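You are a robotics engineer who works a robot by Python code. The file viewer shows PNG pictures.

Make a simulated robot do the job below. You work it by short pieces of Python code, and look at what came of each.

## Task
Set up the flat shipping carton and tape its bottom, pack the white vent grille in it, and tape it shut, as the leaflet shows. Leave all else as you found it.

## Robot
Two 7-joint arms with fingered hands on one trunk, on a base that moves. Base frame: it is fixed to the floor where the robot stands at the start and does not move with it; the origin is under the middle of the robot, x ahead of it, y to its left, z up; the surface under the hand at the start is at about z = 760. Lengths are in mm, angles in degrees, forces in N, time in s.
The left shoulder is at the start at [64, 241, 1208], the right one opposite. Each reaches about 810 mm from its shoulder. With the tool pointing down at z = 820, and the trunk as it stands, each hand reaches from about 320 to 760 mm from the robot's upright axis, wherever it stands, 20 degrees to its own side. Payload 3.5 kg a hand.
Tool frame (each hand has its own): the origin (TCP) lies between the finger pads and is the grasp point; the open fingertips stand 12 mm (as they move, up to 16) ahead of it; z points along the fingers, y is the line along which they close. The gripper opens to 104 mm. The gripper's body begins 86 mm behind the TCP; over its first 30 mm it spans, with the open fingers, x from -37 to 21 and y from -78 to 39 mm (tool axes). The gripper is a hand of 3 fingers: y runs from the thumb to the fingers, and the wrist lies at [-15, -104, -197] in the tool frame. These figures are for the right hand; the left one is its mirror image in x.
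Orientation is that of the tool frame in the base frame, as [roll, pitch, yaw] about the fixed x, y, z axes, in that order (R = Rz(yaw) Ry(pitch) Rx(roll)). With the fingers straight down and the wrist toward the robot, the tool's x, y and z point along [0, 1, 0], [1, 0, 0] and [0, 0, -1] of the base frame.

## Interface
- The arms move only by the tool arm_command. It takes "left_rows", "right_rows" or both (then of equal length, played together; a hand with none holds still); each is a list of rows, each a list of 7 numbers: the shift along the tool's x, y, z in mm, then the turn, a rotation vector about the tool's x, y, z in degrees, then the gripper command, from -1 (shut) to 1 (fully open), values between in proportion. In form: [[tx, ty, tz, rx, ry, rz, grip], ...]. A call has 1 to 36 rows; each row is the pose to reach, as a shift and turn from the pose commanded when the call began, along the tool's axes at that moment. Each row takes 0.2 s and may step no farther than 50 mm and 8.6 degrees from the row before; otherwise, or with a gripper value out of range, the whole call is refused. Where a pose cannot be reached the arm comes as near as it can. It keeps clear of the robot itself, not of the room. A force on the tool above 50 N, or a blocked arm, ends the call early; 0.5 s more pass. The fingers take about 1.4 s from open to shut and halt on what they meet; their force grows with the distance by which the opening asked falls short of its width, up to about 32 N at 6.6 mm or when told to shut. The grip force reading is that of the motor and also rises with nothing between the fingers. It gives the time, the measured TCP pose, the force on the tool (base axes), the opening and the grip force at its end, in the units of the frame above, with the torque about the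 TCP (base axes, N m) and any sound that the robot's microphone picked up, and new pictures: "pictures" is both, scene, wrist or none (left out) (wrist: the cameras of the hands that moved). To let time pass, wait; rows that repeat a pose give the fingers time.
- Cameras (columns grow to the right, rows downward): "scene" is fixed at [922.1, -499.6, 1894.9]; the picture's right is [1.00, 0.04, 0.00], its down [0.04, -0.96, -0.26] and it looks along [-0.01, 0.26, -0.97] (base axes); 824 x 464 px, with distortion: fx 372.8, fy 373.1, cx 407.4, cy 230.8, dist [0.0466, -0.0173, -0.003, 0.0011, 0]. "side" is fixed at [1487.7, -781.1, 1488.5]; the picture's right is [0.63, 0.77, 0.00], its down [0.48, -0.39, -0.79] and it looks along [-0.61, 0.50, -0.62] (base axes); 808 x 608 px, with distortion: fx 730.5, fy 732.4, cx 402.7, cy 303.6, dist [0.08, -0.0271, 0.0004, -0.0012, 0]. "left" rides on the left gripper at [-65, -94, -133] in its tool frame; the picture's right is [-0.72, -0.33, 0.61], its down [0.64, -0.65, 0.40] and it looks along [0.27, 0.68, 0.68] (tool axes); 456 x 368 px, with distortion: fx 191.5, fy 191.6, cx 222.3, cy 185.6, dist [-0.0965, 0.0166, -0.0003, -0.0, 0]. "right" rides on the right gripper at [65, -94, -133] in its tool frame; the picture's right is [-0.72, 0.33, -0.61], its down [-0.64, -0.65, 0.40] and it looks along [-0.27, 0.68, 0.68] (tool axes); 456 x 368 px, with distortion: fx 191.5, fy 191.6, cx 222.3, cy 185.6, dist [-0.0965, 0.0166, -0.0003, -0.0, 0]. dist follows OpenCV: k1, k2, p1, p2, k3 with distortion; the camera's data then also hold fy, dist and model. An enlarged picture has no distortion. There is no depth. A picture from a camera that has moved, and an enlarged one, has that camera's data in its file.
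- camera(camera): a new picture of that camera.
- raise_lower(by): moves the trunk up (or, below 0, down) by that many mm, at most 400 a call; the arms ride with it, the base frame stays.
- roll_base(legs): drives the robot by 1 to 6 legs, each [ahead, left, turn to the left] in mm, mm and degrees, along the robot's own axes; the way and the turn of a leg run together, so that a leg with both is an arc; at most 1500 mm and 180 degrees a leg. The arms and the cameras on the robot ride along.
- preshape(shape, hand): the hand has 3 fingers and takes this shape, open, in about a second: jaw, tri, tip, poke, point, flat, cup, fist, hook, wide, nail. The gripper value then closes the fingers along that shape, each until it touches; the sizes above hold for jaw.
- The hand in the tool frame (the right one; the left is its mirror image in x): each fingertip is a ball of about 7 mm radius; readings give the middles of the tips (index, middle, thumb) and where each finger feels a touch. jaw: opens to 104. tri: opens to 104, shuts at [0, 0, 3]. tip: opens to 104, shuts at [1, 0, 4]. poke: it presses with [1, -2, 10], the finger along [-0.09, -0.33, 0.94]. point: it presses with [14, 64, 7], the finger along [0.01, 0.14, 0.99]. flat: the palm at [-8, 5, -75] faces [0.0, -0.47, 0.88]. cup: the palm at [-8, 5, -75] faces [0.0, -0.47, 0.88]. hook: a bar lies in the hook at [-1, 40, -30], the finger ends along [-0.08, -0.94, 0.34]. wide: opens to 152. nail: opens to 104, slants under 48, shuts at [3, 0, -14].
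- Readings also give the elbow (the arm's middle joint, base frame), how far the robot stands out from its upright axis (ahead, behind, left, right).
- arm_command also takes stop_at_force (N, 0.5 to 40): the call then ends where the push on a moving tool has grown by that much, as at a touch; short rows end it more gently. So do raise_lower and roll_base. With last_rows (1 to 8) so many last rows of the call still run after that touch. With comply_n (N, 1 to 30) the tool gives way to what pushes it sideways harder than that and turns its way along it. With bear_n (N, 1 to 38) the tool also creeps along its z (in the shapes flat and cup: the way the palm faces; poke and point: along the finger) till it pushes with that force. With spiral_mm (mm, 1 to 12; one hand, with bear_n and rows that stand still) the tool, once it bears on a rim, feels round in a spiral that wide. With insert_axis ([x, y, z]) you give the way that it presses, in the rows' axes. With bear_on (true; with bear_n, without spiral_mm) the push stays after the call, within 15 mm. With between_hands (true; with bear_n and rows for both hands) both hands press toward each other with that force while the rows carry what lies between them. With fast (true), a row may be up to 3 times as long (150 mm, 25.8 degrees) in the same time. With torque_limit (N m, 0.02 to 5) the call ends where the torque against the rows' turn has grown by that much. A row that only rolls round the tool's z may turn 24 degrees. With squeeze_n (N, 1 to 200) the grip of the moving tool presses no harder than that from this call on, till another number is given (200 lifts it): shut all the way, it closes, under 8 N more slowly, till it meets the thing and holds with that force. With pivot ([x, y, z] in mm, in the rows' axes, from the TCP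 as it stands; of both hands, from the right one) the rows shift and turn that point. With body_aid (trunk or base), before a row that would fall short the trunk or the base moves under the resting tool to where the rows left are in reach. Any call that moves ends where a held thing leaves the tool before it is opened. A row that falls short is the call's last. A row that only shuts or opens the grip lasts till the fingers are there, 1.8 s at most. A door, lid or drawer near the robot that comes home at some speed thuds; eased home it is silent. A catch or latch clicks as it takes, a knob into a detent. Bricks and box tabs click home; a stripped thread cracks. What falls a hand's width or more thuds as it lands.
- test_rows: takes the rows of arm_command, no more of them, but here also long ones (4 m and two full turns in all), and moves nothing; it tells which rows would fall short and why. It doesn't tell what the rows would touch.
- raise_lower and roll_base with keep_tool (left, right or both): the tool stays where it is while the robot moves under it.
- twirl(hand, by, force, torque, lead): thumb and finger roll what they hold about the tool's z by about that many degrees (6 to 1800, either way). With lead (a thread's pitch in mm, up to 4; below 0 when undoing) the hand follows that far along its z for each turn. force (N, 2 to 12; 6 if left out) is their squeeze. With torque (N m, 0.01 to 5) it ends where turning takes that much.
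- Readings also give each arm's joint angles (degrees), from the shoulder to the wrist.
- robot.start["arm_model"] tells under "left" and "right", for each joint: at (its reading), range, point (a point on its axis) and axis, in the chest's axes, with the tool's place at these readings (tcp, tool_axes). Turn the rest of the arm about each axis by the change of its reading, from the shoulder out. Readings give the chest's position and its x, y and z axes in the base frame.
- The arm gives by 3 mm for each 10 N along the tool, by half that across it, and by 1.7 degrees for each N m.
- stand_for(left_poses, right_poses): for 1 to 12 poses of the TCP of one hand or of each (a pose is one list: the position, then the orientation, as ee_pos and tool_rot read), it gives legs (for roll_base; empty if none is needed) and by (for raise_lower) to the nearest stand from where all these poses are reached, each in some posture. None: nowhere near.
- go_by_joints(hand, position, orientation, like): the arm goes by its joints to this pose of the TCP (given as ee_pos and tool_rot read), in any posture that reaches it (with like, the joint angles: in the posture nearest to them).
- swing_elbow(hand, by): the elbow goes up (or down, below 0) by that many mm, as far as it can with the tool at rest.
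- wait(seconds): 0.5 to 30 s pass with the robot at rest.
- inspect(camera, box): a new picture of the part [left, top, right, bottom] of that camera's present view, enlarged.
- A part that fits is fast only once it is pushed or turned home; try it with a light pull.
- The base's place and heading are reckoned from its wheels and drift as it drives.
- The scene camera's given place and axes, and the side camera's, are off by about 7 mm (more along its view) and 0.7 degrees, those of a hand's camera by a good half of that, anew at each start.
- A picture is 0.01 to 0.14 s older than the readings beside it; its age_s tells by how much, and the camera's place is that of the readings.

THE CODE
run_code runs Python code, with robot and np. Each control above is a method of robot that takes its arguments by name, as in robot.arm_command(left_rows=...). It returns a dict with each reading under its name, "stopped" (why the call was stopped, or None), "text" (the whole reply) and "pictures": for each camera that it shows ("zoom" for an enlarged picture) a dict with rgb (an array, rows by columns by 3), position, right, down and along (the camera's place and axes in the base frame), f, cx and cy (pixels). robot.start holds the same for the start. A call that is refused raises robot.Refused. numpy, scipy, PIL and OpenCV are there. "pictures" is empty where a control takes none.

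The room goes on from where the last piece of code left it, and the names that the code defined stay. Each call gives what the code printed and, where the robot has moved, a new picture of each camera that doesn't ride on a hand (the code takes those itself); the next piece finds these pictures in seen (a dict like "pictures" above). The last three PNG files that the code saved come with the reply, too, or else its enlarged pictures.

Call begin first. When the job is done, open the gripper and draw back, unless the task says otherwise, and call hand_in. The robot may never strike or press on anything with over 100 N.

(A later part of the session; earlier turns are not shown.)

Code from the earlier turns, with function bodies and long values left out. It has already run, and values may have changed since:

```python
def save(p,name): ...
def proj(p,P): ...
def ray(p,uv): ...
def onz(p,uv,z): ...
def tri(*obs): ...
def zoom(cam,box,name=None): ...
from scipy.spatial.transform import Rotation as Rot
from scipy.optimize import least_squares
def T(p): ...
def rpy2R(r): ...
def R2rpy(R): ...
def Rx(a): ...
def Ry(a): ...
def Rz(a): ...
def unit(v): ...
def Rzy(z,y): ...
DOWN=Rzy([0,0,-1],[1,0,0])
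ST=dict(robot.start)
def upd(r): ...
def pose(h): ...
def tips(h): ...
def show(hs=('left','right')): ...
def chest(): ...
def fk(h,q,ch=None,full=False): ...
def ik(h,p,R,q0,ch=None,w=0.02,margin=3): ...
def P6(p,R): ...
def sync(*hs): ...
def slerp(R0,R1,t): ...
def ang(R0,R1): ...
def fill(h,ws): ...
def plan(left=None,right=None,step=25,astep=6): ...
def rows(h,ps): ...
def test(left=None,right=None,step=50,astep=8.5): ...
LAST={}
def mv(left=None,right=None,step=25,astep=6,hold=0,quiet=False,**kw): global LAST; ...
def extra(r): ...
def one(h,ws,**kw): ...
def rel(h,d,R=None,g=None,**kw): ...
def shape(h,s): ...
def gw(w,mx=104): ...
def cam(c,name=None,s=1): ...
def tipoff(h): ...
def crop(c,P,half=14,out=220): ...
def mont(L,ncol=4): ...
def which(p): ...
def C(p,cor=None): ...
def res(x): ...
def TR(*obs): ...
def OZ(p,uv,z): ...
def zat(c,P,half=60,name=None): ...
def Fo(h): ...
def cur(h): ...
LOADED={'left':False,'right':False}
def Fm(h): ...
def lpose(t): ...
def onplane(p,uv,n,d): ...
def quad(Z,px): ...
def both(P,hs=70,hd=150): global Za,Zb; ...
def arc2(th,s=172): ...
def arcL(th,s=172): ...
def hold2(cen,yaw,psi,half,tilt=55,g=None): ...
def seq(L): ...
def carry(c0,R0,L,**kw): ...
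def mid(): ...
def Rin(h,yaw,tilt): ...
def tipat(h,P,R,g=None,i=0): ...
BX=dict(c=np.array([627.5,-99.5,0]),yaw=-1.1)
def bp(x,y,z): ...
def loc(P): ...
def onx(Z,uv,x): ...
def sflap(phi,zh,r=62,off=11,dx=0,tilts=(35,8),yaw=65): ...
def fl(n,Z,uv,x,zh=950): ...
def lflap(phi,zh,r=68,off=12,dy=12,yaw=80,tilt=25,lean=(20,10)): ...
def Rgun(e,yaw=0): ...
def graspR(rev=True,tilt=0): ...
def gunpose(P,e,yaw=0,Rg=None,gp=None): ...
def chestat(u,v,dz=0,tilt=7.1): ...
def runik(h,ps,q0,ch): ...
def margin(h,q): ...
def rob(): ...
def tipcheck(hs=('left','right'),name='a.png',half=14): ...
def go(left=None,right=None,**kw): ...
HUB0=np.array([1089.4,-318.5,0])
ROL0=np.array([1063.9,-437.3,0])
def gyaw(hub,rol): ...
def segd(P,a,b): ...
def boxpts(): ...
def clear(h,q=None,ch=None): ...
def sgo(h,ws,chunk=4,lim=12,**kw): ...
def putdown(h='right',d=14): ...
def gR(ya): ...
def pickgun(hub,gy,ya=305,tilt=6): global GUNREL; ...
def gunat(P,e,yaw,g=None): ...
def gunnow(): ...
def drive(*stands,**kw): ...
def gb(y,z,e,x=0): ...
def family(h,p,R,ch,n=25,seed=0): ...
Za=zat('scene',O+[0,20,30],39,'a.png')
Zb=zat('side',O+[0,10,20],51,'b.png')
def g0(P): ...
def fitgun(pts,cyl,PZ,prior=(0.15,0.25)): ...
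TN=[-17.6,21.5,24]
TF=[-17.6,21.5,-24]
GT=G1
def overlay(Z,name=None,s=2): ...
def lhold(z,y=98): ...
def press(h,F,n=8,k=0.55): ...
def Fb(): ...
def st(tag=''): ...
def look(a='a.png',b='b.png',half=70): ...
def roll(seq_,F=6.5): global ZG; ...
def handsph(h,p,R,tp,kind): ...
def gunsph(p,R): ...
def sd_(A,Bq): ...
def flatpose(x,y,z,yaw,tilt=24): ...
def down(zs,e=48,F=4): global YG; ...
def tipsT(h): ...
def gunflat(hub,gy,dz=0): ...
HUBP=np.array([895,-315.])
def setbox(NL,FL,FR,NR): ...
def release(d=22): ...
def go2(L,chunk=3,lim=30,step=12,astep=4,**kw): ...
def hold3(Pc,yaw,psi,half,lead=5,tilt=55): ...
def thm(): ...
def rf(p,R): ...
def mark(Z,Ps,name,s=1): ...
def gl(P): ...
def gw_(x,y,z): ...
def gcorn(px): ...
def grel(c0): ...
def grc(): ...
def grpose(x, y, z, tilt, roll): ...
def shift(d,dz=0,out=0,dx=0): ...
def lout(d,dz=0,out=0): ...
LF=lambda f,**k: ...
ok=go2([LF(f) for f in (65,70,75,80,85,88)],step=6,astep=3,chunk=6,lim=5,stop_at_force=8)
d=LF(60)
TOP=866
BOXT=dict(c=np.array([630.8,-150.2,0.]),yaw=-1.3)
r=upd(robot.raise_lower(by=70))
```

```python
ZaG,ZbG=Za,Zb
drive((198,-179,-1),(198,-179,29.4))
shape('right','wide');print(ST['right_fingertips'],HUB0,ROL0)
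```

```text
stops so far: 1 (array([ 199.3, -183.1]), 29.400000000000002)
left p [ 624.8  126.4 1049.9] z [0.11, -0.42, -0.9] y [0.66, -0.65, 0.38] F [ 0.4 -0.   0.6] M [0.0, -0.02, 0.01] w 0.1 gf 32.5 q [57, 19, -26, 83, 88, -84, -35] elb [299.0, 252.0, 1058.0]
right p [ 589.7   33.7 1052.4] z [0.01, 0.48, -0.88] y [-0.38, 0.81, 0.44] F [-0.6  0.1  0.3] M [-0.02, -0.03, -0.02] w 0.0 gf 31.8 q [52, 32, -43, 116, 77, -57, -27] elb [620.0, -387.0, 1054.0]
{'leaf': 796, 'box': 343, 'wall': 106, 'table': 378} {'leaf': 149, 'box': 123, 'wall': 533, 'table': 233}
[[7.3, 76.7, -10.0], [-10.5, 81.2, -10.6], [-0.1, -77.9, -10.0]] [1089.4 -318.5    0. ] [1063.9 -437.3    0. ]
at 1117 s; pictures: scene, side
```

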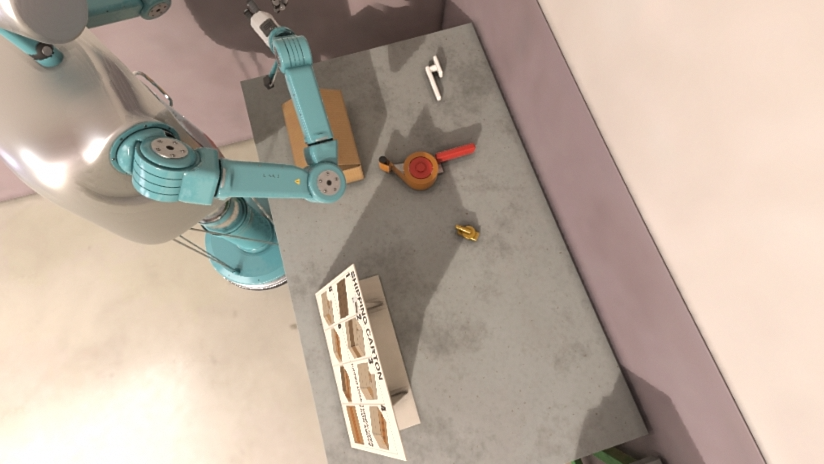

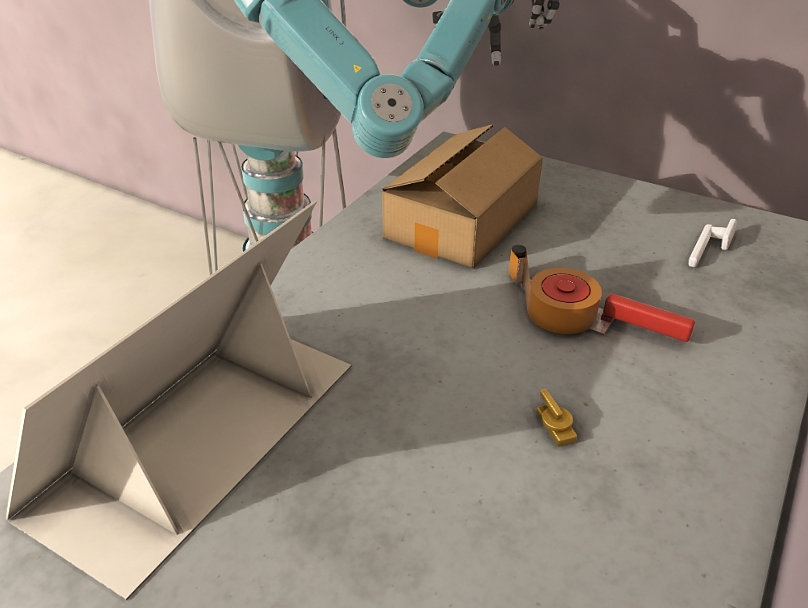

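```python
hub=TR((ZaG,(419,223)),(ZbG,(413,274)));rol=TR((ZaG,(200,182)),(ZbG,(221,125)));print(hub,rol)
hub,rol=hub[0],rol[0];gy=gyaw(hub,rol);gy=(gy+180)%360-180;print(gy)
Rp=Rz(296-90+gy)@Ry(-2)@DOWN
ok=sgo('right',[(np.array([760,-170,1075.]),Rz(92)@Ry(-12)@DOWN),(np.array([865,-280,1070.]),Rp)],step=20,astep=5,chunk=2,lim=30)
if ok:
    r=upd(robot.raise_lower(by=-92));sync();print(extra(r),chest()[0],clear('right'),clear('left'))
    P_=np.r_[hub[:2],792]-3*unit(Rp[:,1]*[1,1,0])
    sgo('right',[(P_-75*Rp[:,2],Rp)],step=15,astep=4,chunk=2,lim=25)
    tp=tips('right');print(tp)
    both(np.r_[hub[:2],830],40,80);mark(Za,tp,'a.png');mark(Zb,tp,'b.png')
```

```text
(array([ 896.8, -319.1,  818. ]), [0.1, 0.1]) (array([ 791.1, -261.8,  816.4]), [0.5, 0.5])
-106.3750696236812
right p [ 865.  -280.5 1071.4] z [-0.01, 0.04, -1.0] y [-0.17, 0.98, 0.04] F [-0.1 -0.1  0.1] M [0.03, -0.01, 0.01] w 150.9 gf 0.1 q [74, 52, -34, 59, 95, -100, -66] elb [647.0, -466.0, 1175.0]
  clear {'leaf': 134, 'box': 261, 'wall': 742, 'table': 349} stops so far: 1
stops so far: 1 [ 257.5 -148.2 1137.2] {'leaf': 81, 'box': 165, 'wall': 728, 'table': 224} {'leaf': 766, 'box': 305, 'wall': 106, 'table': 286}
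right p [ 895.6 -323.2  867.1] z [-0.01, 0.04, -1.0] y [-0.17, 0.98, 0.04] F [-0.3  0.2  0.4] M [-0.01, -0.04, 0.02] w 150.9 gf 0.0 q [61, 50, -19, 52, 86, -98, -82] elb [654.0, -461.0, 1023.0]
  clear {'leaf': 74, 'box': 155, 'wall': 728, 'table': 202} stops so far: 1
[[ 876.1 -244.4  884.7]
 [ 893.  -240.3  883.7]
 [ 909.8 -404.9  878.8]]
at 1132 s; pictures: scene, side, a.png, b.png
```

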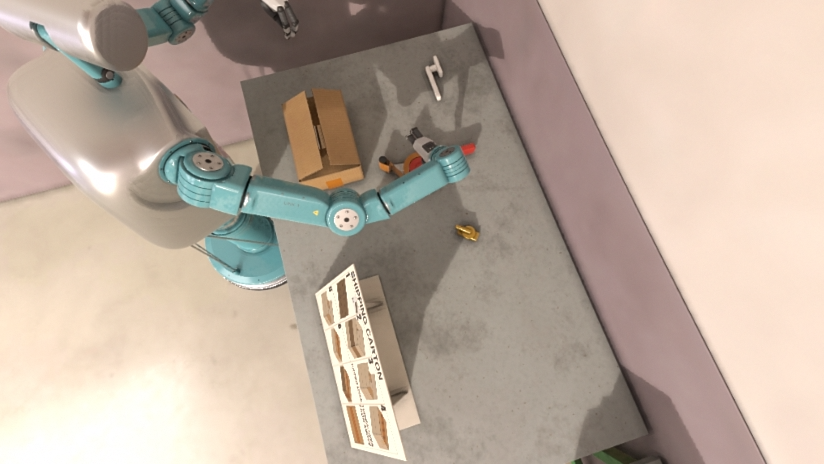

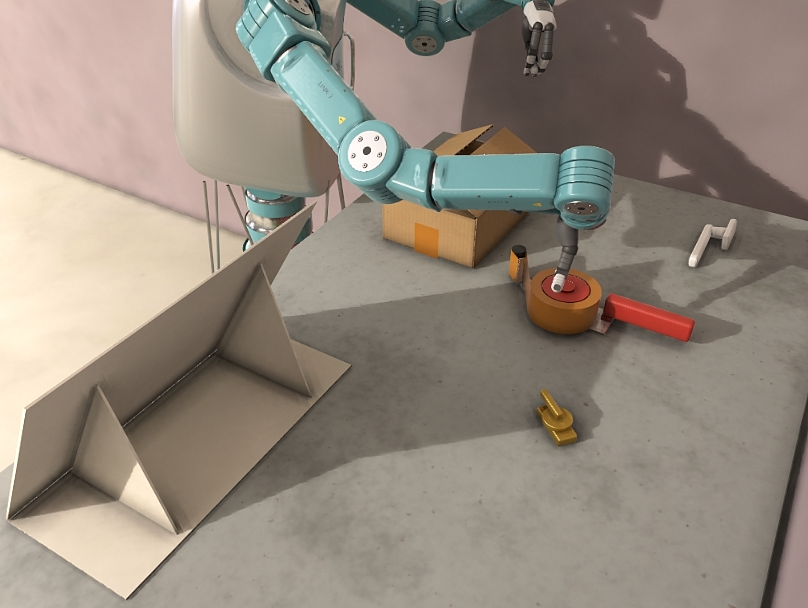

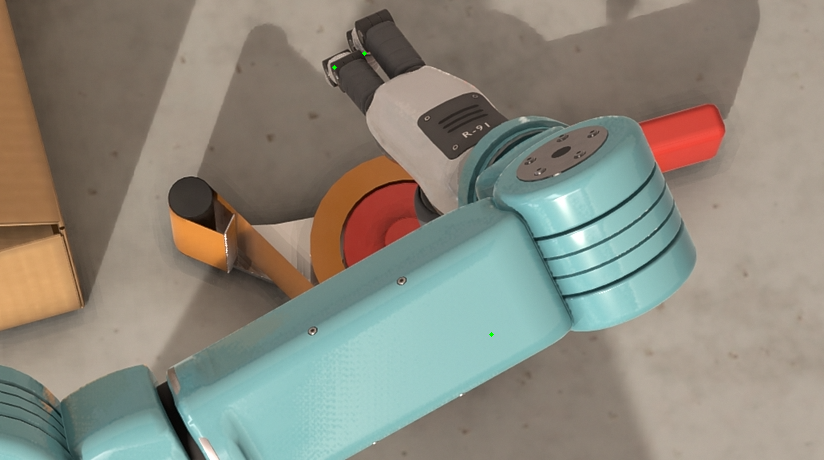

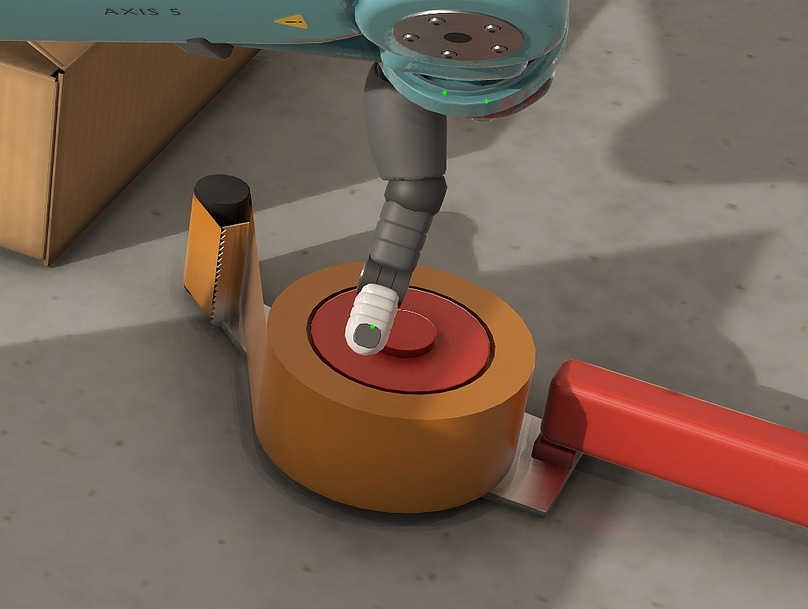

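```python
OFF=np.array([0.8,3.2,0])   # reading = camera frame + OFF
ok=pickgun(hub+OFF,gy,ya=296,tilt=2);print(ok)
if ok:
    p,R=pose('right');Rgw=np.stack([Rz(gy)@[0,-1,0],Rz(gy)@[1,0,0],[0,0,1]],1)
    GT_old=GT;GT=dict(R=R.T@Rgw,p=R.T@(np.r_[(rol+OFF)[:2],789]-p));print(GT['p'],GT_old['p'],ang(GT['R'],GT_old['R']))
    LOADED['right']=True
    rel('right',[0,0,25],step=5,hold=3)
Z=zoom('right',[100,40,280,185]);overlay(Z,'c.png')
both(np.r_[hub[:2],830],45,90)
```

```text
right p [ 898.7 -323.   866.5] z [-0.0, 0.03, -1.0] y [-0.17, 0.99, 0.03] F [-0.2  0.5  0.3] M [0.04, -0.01, -0.01] w 150.9 gf 0.0 q [62, 50, -19, 50, 86, -98, -82] elb [658.0, -460.0, 1025.0]
  clear {'leaf': 78, 'box': 154, 'wall': 728, 'table': 205} stops so far: 1
   stops so far: 1
right p [ 897.9 -319.7  789.2] z [-0.0, 0.03, -1.0] y [-0.17, 0.99, 0.03] F [-0.1 -0.5 -0.3] M [0.02, -0.03, -0.02] w 150.9 gf 0.0 q [59, 45, -20, 42, 83, -91, -92] elb [654.0, -439.0, 1004.0]
   stops so far: 1
right p [ 898.6 -319.1  791.4] z [-0.01, 0.04, -1.0] y [-0.16, 0.99, 0.04] F [ 0.1 -1.6  3.9] M [0.09, 0.01, -0.02] w 100.3 gf 32.1 q [59, 45, -20, 41, 84, -91, -92] elb [654.0, -439.0, 1004.0]
[[5.9, 65.0, -1.2], [-11.6, 60.0, 3.1], [1.3, -54.3, 2.5]]
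True
[95.3 76.9  5.4] [96.8 79.8  5.7] 4.015997014308016
   stops so far: 1
right p [ 900.4 -319.4  815.6] z [-0.01, 0.03, -1.0] y [-0.16, 0.99, 0.03] F [ 0.2  0.2 -4.6] M [-0.04, 0.01, 0.0] w 101.3 gf 32.7 q [59, 47, -19, 46, 84, -94, -88] elb [653.0, -447.0, 1012.0]
at 1142 s; pictures: scene, side, c.png, a.png, b.png
```

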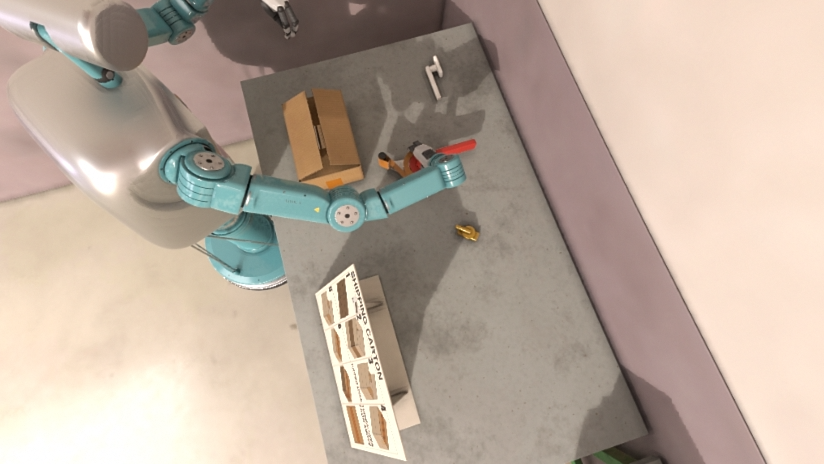

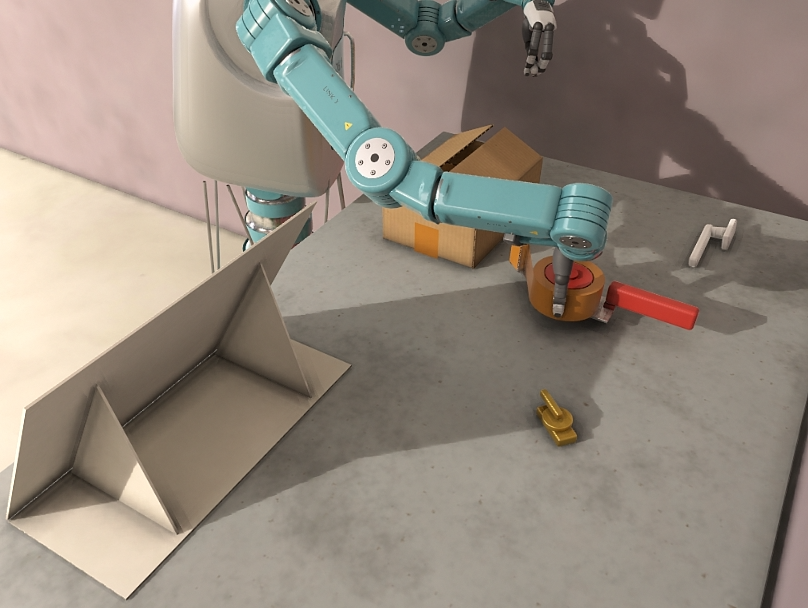

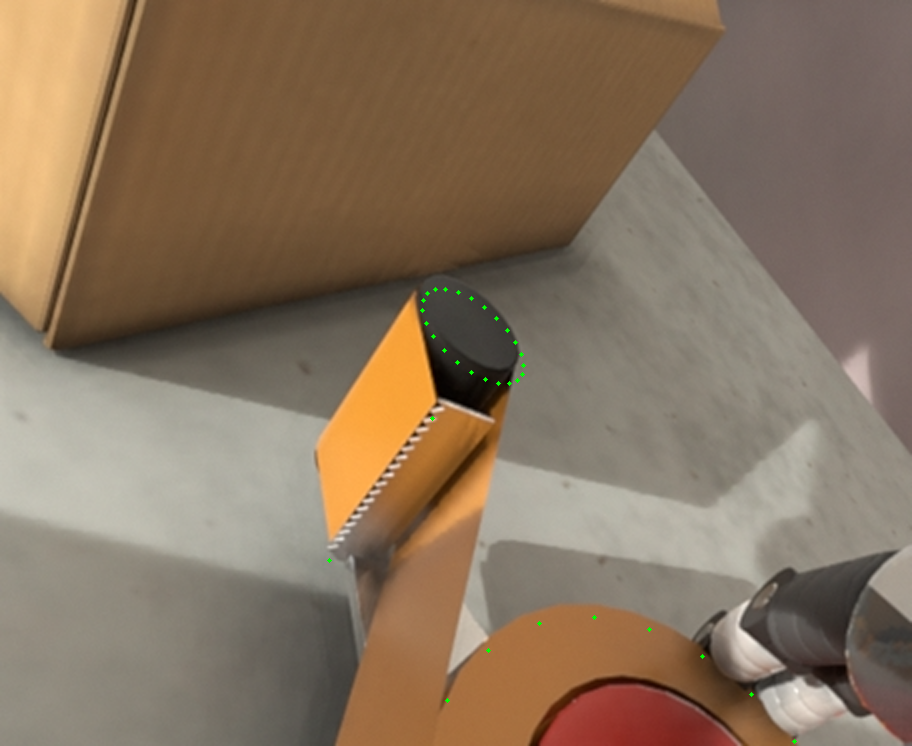

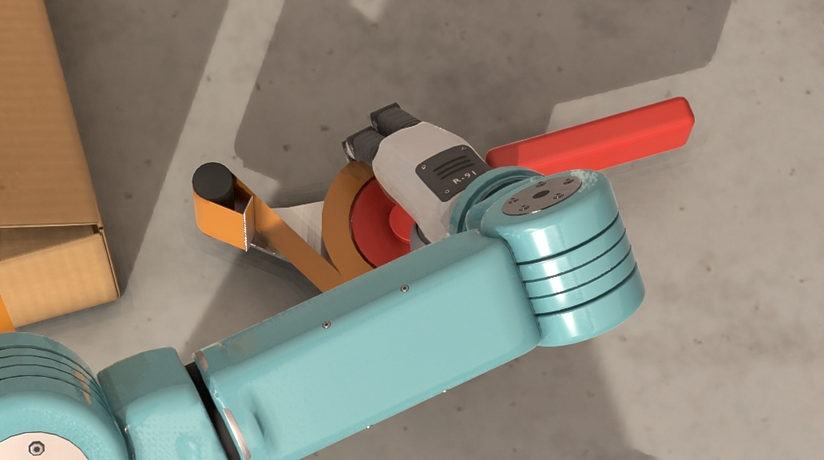

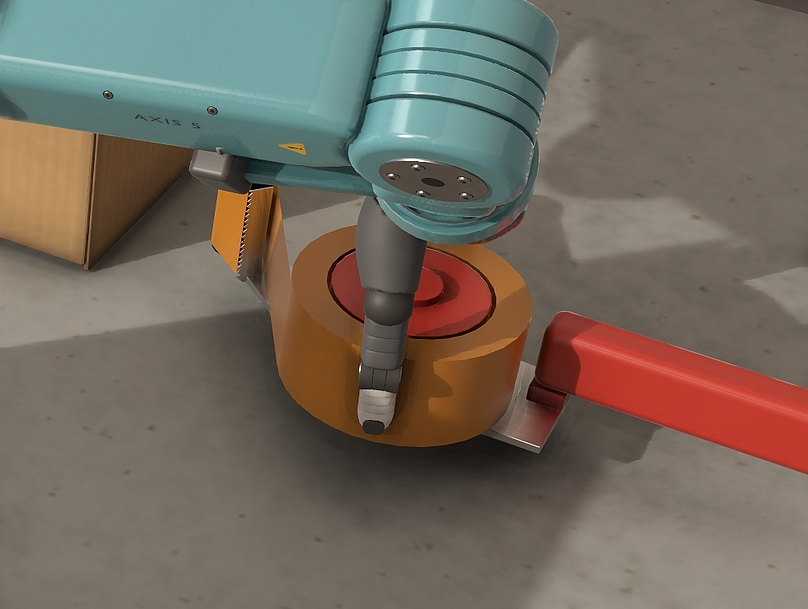

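```python
p,R=cur('right')[:2]
ok=sgo('right',[(p+[-5,10,90],R),(np.array([850,-200,1005.]),R)],step=15,chunk=3,lim=25)
if ok:
    r=upd(robot.raise_lower(by=78));sync();print(extra(r),chest()[0],clear('right'),clear('left'))
    drive((199.3,-183.1,1.6),(42,-50,1.6))
```

```text
right p [ 851.9 -197.7 1006.3] z [-0.0, 0.03, -1.0] y [-0.16, 0.99, 0.03] F [ 0.3 -0.2 -4. ] M [-0.08, 0.03, 0.02] w 101.2 gf 32.3 q [75, 45, -25, 74, 89, -102, -49] elb [675.0, -426.0, 1058.0]
  clear {'leaf': 117, 'box': 152, 'wall': 696, 'table': 235} stops so far: 1
stops so far: 1 [ 237.6 -160.7 1212.5] {'leaf': 162, 'box': 200, 'wall': 699, 'table': 313} {'leaf': 789, 'box': 334, 'wall': 106, 'table': 362}
stops so far: 1 (array([ 40.3, -50.8]), 1.3000000000000007)
left p [ 563.    20.3 1035.6] z [-0.1, -0.42, -0.9] y [0.27, -0.89, 0.38] F [-0.1 -0.2  0. ] M [-0.03, -0.01, -0.04] w 0.1 gf 32.5 q [57, 19, -25, 84, 87, -84, -34] elb [334.0, 285.0, 1042.0]
right p [ 608.1 -373.6 1083.8] z [0.01, 0.04, -1.0] y [0.32, 0.95, 0.04] F [ 1.   1.1 -3.7] M [-0.02, 0.09, 0.0] w 100.9 gf 32.8 q [73, 38, -19, 65, 80, -106, -54] elb [347.0, -458.0, 1138.0]
{'leaf': 764, 'box': 296, 'wall': 92, 'table': 362} {'leaf': 228, 'box': 314, 'wall': 668, 'table': 469}
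at 1153 s; pictures: scene, side
```

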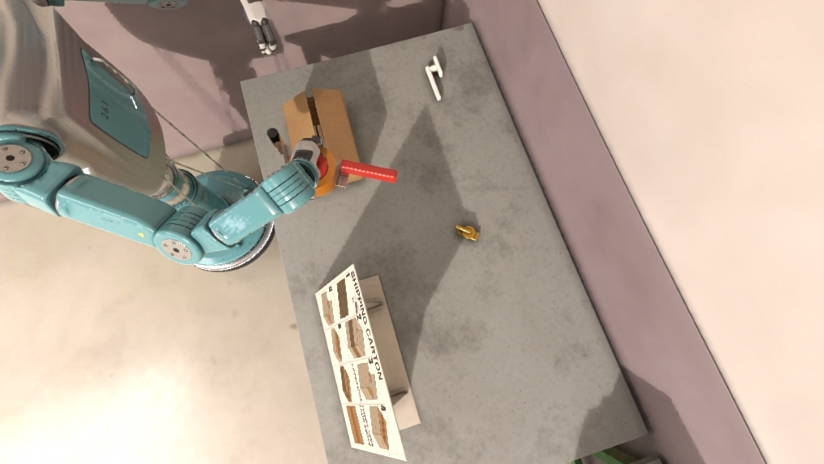

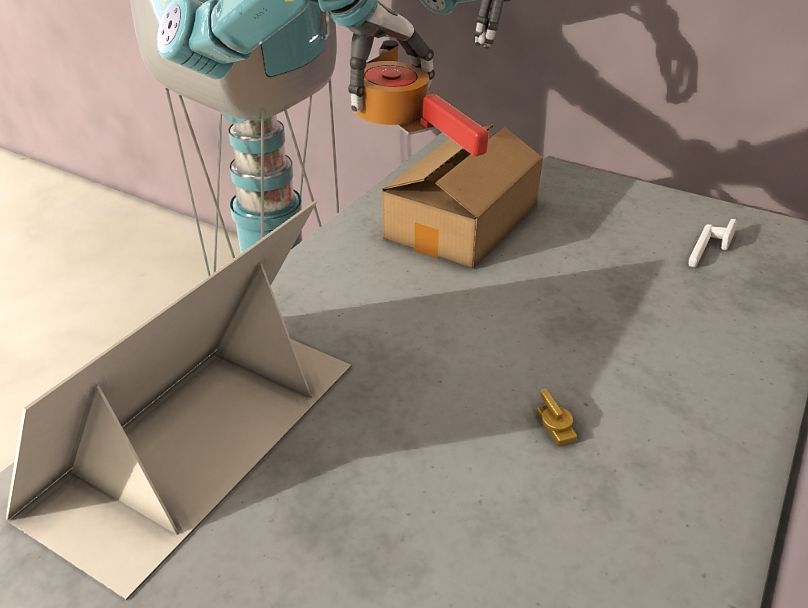

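```python
BX['c']=BOXT['c']+OFF;BX['yaw']=BOXT['yaw'];XG=0
ok=sgo('right',[gb(-165,95,102,0)],step=20,astep=5,chunk=3,lim=30)
if ok:
    r=upd(robot.raise_lower(by=-82));sync();print(extra(r),chest()[0],clear('right'),clear('left'));show()
    sgo('right',[gb(-170,-15,108,0)],step=10,astep=3,chunk=2,lim=25)
    mv(right=(None,),hold=3,quiet=True);W=Fm('right').copy();print('W',W)
    O=gunnow()[0];PZ=pose('right')
    both(O+[0,0,45],40,62);overlay(Za,'a.png',1);overlay(Zb,'b.png',1)
    tipcheck(('left',),'c.png')
```

```text
right p [ 622.9 -362.5 1074.5] z [1.0, 0.01, -0.01] y [-0.01, 0.97, -0.24] F [-0.2  0.3 -4.9] M [-0.03, -0.02, 0.02] w 101.2 gf 32.1 q [15, 45, 6, 111, 85, -43, -132] elb [174.0, -502.0, 1006.0]
  clear {'leaf': 216, 'box': 280, 'wall': 668, 'table': 308} stops so far: 1
stops so far: 1 [ 112.5  -47.4 1133.1] {'leaf': 180, 'box': 223, 'wall': 668, 'table': 226} {'leaf': 753, 'box': 240, 'wall': 83, 'table': 282}
left p [561.9  20.  953.8] z [-0.1, -0.42, -0.9] y [0.27, -0.89, 0.38] F [ 0.5 -0.1  0. ] M [-0.03, -0.01, 0.01] w 0.1 gf 32.2 q [57, 21, -24, 92, 87, -84, -30] elb [344.0, 296.0, 948.0]
right p [ 624.4 -361.9  991.6] z [1.0, 0.02, -0.01] y [-0.02, 0.97, -0.24] F [-0.4 -0.2 -4. ] M [-0.03, 0.04, 0.01] w 101.2 gf 32.1 q [12, 49, 8, 116, 88, -38, -131] elb [170.0, -517.0, 936.0]
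right p [ 623.6 -382.4  955.8] z [1.0, 0.01, -0.0] y [-0.01, 0.99, -0.13] F [ 0.   0.  -4.4] M [-0.05, 0.04, -0.02] w 101.2 gf 32.2 q [9, 42, 12, 110, 99, -39, -146] elb [157.0, -493.0, 906.0]
  clear {'leaf': 149, 'box': 213, 'wall': 667, 'table': 177} stops so far: 1
W [-0.  -0.1 -4.1]
at 1165 s; pictures: scene, side, a.png, b.png, c.png
```

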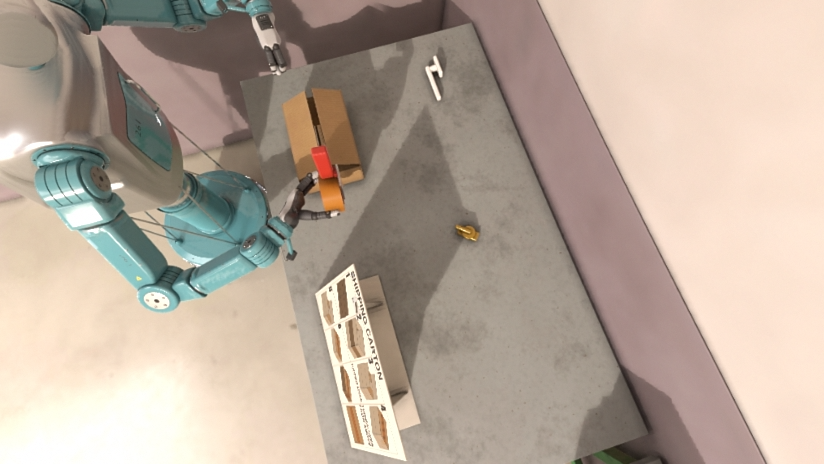

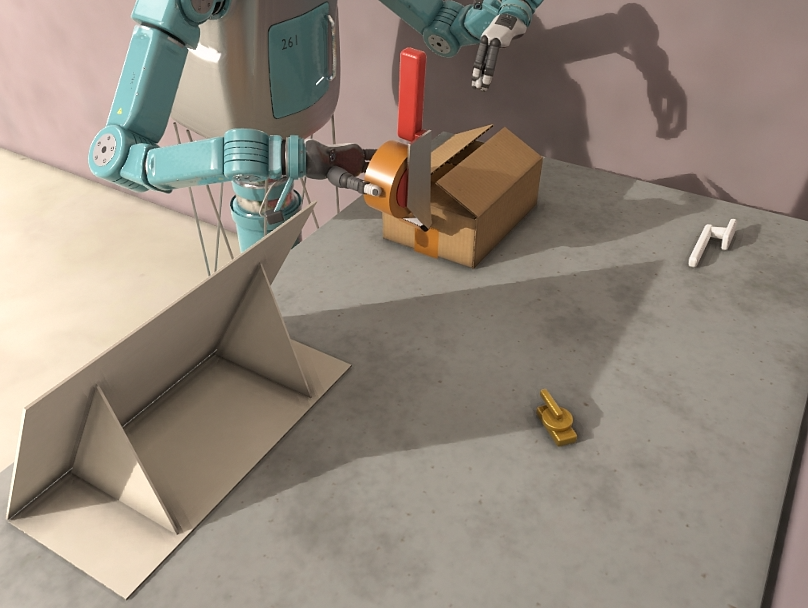

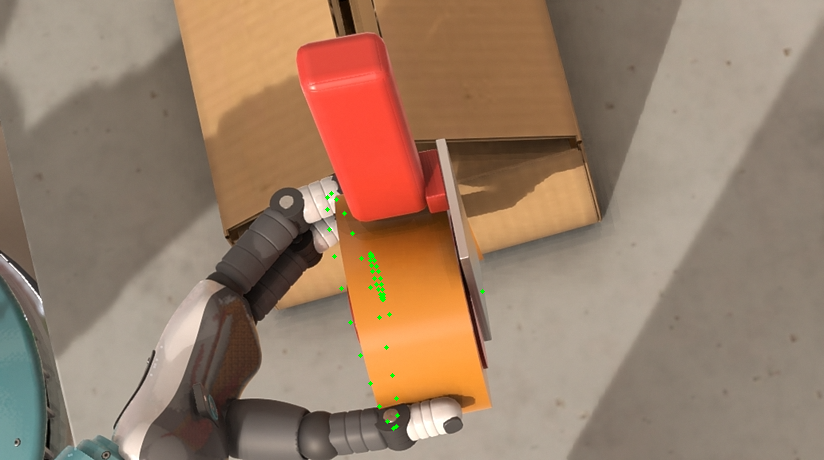

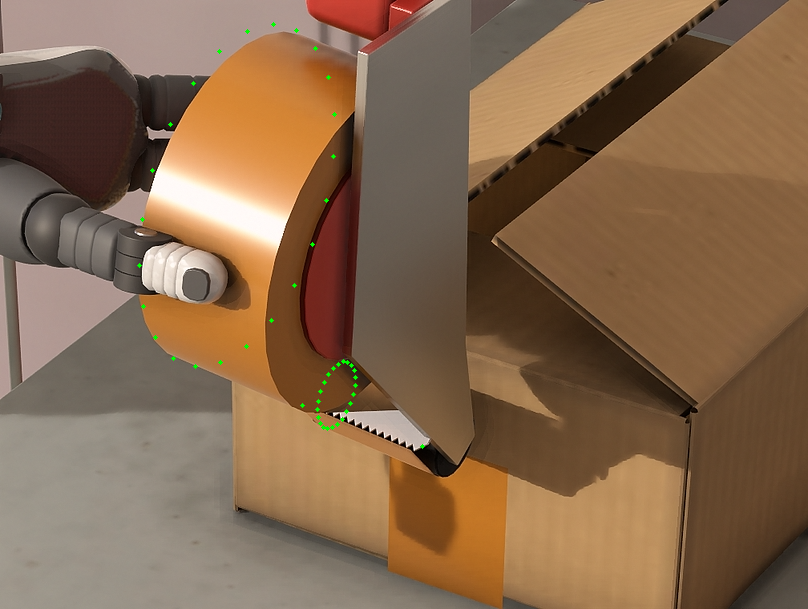

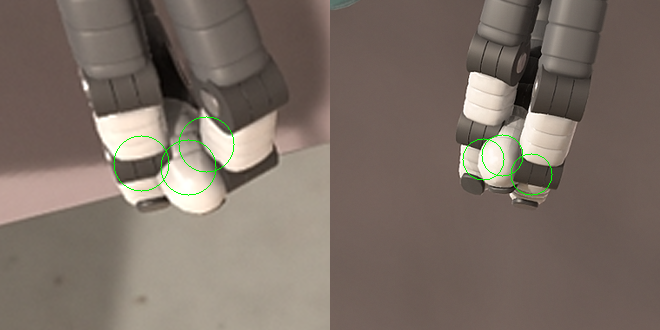

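```python
OFF=np.array([0.5,4,0]);BX['c']=BOXT['c']+OFF
RC=[-118,25.7,0]
GTn=fitgun([(Zb,(326,411),TN),(Zb,(425,449),TF)],[(Zb,(290,33),RC,55),(Zb,(230,380),RC,55),(Za,(478,410),RC,55),(Zb,(425,470),[0,0,0],12)],(PZ[0]-OFF,PZ[1]))
GT=GTn;print(GT['p'])
def overlay2(Z,name,s=1):
    O,Rw=gunnow();O=O-OFF;t=np.linspace(0,2*np.pi,32)
    X=np.vstack([np.c_[12*np.cos(t),12*np.sin(t),z+0*t][::2] for z in(27,-27)]+[np.c_[-118+55*np.cos(t),25.7+55*np.sin(t),z+0*t] for z in(24,-24)]+[np.array([TN,TF])])
    mark(Z,O+X@Rw.T,name,s)
overlay2(Za,'a.png');overlay2(Zb,'b.png');print(loc(gunnow()[0])-[0,0,TOP])
```

```text
fit [9.1 9.9 0.2 2.7 7.7 9.4] res [-0.5 -0.7 -0.6  0.3 -0.4 -0.8 -0.6 -0.3  0.1  1.4  1.4  1.5  0.   0.1  0.4  0.5]
[98.  84.6 14.7]
[   9.9 -164.9  -18.8]
at 1165 s; pictures: a.png, b.png
```

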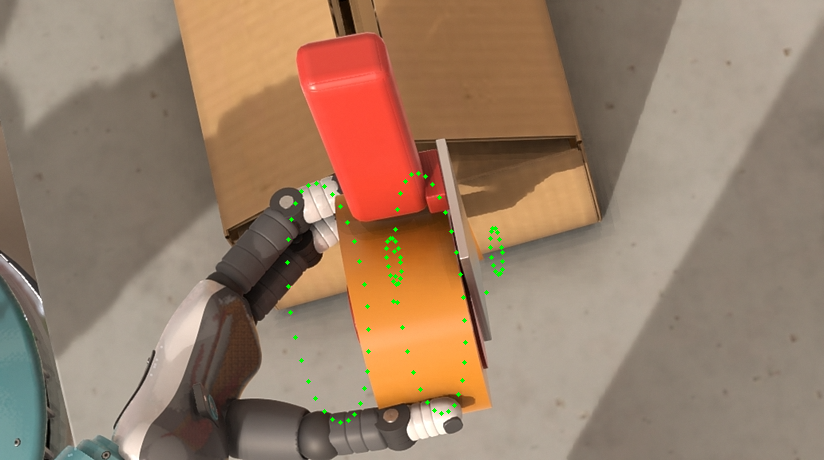

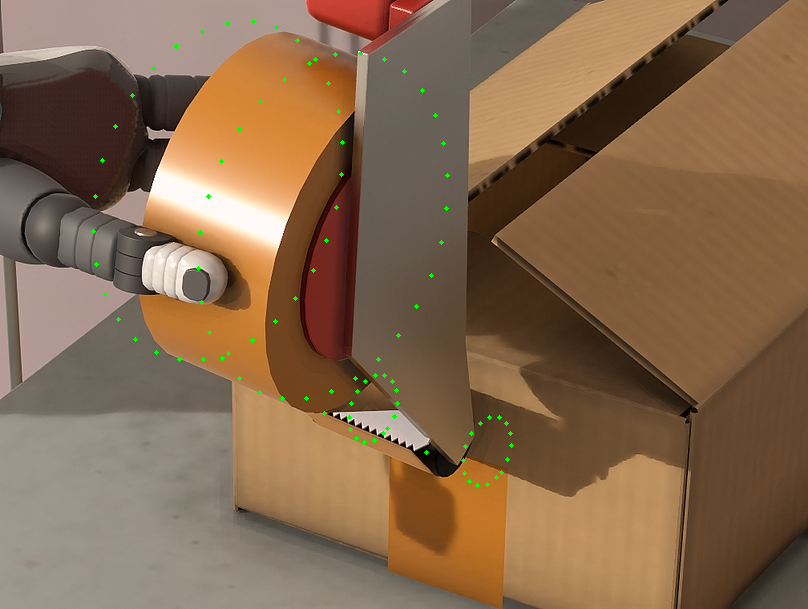

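```python
def fitgun2(pts,rims,PZ,G0):
    p,R=PZ;t=np.linspace(0,2*np.pi,1440)
    def mk(x): return dict(R=G0['R']@Rot.from_rotvec(np.radians(x[:3])).as_matrix(),p=G0['p']+x[3:])
    def f(x):
        g=mk(x);Ow=p+R@g['p'];Rw=R@g['R'];r=[]
        for Z,uv,X in pts:
            o,v=ray(C(Z),uv);d=Ow+Rw@np.array(X,float)-o;r+=list(d-v*(d@v))
        for Z,uv,c,rad in rims:
            o,v=ray(C(Z),uv);X=Ow+(np.array(c)+rad*np.c_[np.cos(t),np.sin(t),0*t])@Rw.T-o
            r.append(np.linalg.norm(X-np.outer(X@v,v),axis=1).min())
        return np.r_[r,x[:3]*.05,x[3:]*.03]
    s=least_squares(f,np.zeros(6),diff_step=None,x_scale=1,method='trf',jac='3-point');print('fit',s.x,'res',s.fun)
    return mk(s.x)
N_=[-118,25.7,24];F_=[-118,25.7,-24]
rims=[(Za,u,N_,55) for u in((341,225),(350,292),(377,400))]+[(Za,u,F_,55) for u in((492,404),(473,320))]+[(Zb,u,N_,55) for u in((148,205),(200,88),(146,322))]+[(Zb,u,F_,55) for u in((266,320),(284,215),(320,152),(290,402))]+[(Zb,(447,476),[0,0,-27],12)]
GT=fitgun2([(Zb,(326,411),TN),(Zb,(425,449),TF)],rims,(PZ[0]-OFF,PZ[1]),GT_old);print(GT['p'])
overlay2(Za,'a.png');overlay2(Zb,'b.png');print(loc(gunnow()[0])-[0,0,TOP],Rz(-BX['yaw'])@gunnow()[1][:,2])
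```

```text
fit [ 2.   2.  -1.8 -0.5  1.5  4.7] res [-4.3 -1.7  1.3  1.2 -0.7 -2.   0.5  0.4  0.1  0.   1.2  0.   0.4  1.4  0.6  0.4  0.7  0.2  3.6  0.1  0.1 -0.1 -0.   0.   0.1]
[96.3 81.3 10.4]
[   5.7 -168.1  -16.6] [-1.   0.1  0. ]
at 1165 s; pictures: a.png, b.png
```

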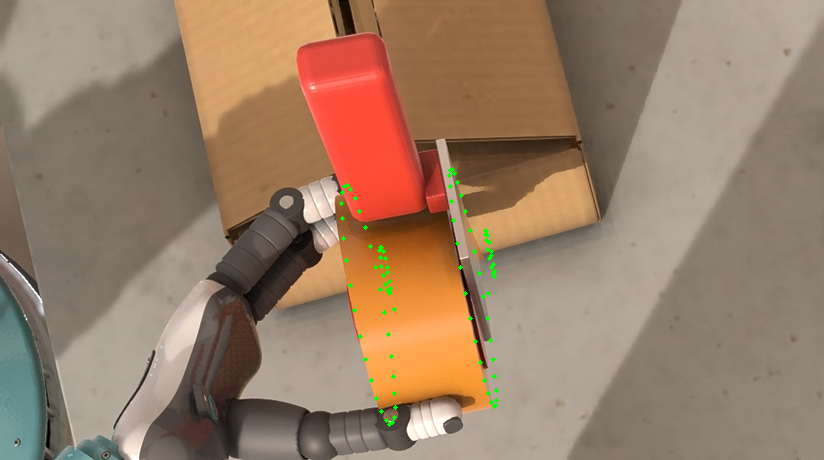

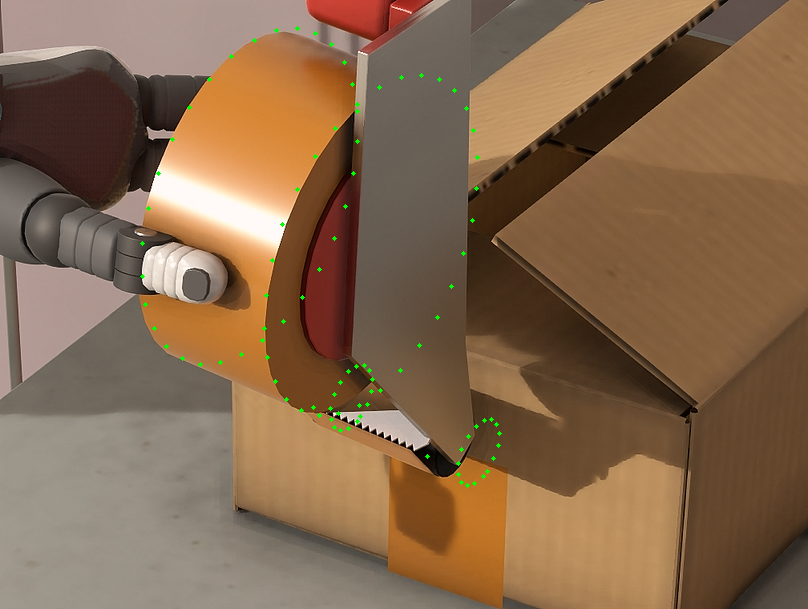

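```python
def ing(P): return Rgw.T@(P-np.r_[rol[:2],789])
A_=TR((ZaG,(549,251)),(ZbG,(568,470)));b1=TR((ZaG,(235,215)),(ZbG,(221,167)));b2=TR((ZaG,(237,253)),(ZbG,(211,267)))
rt=TR((ZaG,(419,227)),(ZbG,(413,284)))
print([(ing(x[0]),x[1]) for x in(A_,b1,b2,rt)],ing(hub),ing(rol))
An=TR((Za,(464,257)),(Zb,(362,52)));Cn=TR((Za,(490,338)),(Zb,(353,357)));print(An,Cn)
O,Rw=gunnow();print('in present model',Rw.T@(An[0]+OFF-O),Rw.T@(Cn[0]+OFF-O))
Zc=zat('side',gunnow()[0],30,'c.png')
```

```text
[(array([-193.4,   16.7,  -26.2]), [0.5, 0.5]), (array([-18.2,  19.3,  25.2]), [0.7, 0.7]), (array([-17.8,  18.2, -26. ]), [0.0, 0.0]), (array([-117.9,   25.2,   24.3]), [0.4, 0.4])] [-117.5   25.2   29. ] [ 0.   0.  27.4]
(array([ 657.2, -397.3, 1026.6]), [0.3, 0.3]) (array([ 652.8, -393.9,  920.2]), [0.4, 0.4])
in present model [-192.8   17.8  -27.9] [-90.5  47.6 -26.1]
at 1165 s; pictures: c.png
```

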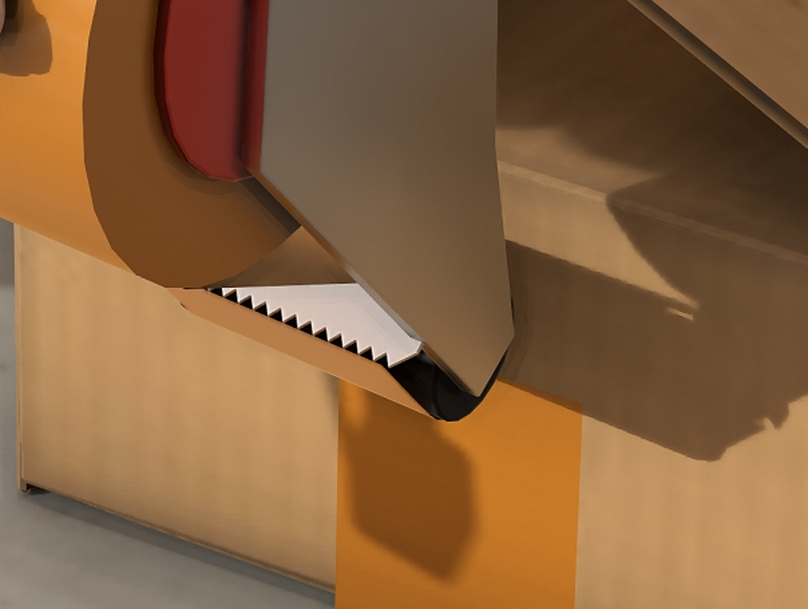

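```python
rims2=rims[:-1]+[(Zc,u,[0,0,-27],12) for u in((449,421),(434,395),(489,394))]+[(Zc,(184,308),[0,0,24],12.2),(Zc,(431,416),[0,0,-24],12.2)]
GT=fitgun2([(Zc,(390,368),[-17.8,19,-24.5]),(Za,(464,257),[-193.4,16.7,-27.5]),(Zb,(362,52),[-193.4,16.7,-27.5])],rims2,(PZ[0]-OFF,PZ[1]),GT);print(GT['p'])
overlay2(Za,'a.png');overlay2(Zc,'b.png');print(loc(gunnow()[0])-[0,0,TOP],np.round(Rz(-BX['yaw'])@gunnow()[1][:,2],3).tolist())
```

```text
fit [-2.1 -2.5  0.1 -0.2 -1.4 -8.2] res [-0.3  0.7  1.3  0.7  0.6  0.2  0.2  0.2  0.2  0.9  0.4  0.5  0.3  0.3  0.8  0.4  0.7  0.5  1.1  0.1  1.3  0.6  0.6  0.6  0.2  0.3 -0.1 -0.1  0.
 -0.  -0.  -0.2]
[96.1 80.   2.2]
[  -2.5 -169.6  -16.2] [-0.998, 0.034, 0.056]
at 1165 s; pictures: a.png, b.png
```

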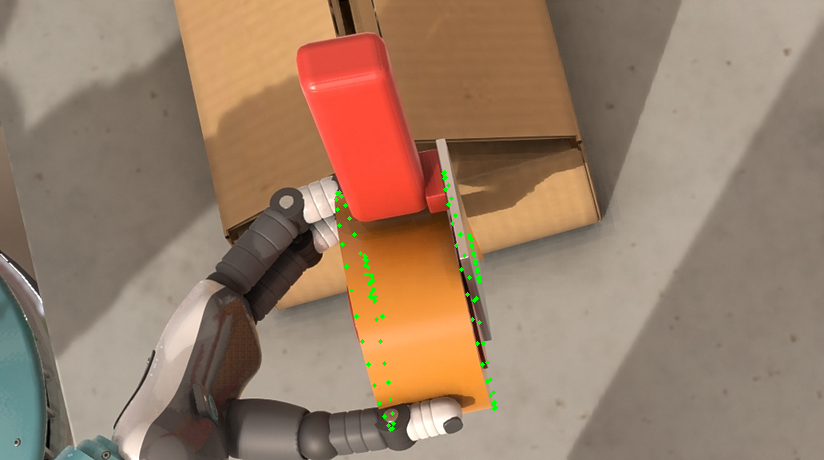

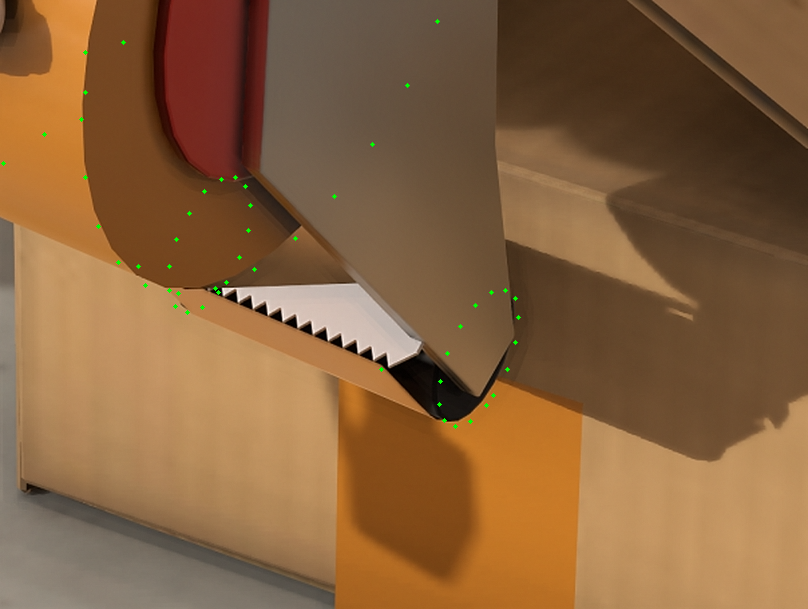

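```python
RA=Rz(BX['yaw'])@Rin('left',78,25)
ok=sgo('left',[lhold(935)],step=12,astep=4,chunk=1,lim=35)
print(ST['left_fingertips'],[loc(t) for t in tips('left')])
both(bp(0,98,900),32,55)
```

```text
left p [629.7 -53.2 935.3] z [0.08, -0.41, -0.91] y [0.17, -0.89, 0.42] F [ 0.3 -0.  -0.3] M [0.03, 0.02, -0.03] w 0.1 gf 32.0 q [64, 10, -32, 76, 80, -73, -45] elb [380.0, 241.0, 965.0]
  clear {'leaf': 677, 'box': 168, 'wall': 139, 'table': 143} stops so far: 1
[[-4.7, -3.5, -0.4], [11.8, -3.1, -0.9], [2.9, 12.2, -3.8]] [array([ -9. ,  95.3, 934.2]), array([  7.2,  98.5, 934.8]), array([  1.1,  84.3, 943.9])]
at 1171 s; pictures: scene, side, a.png, b.png
```

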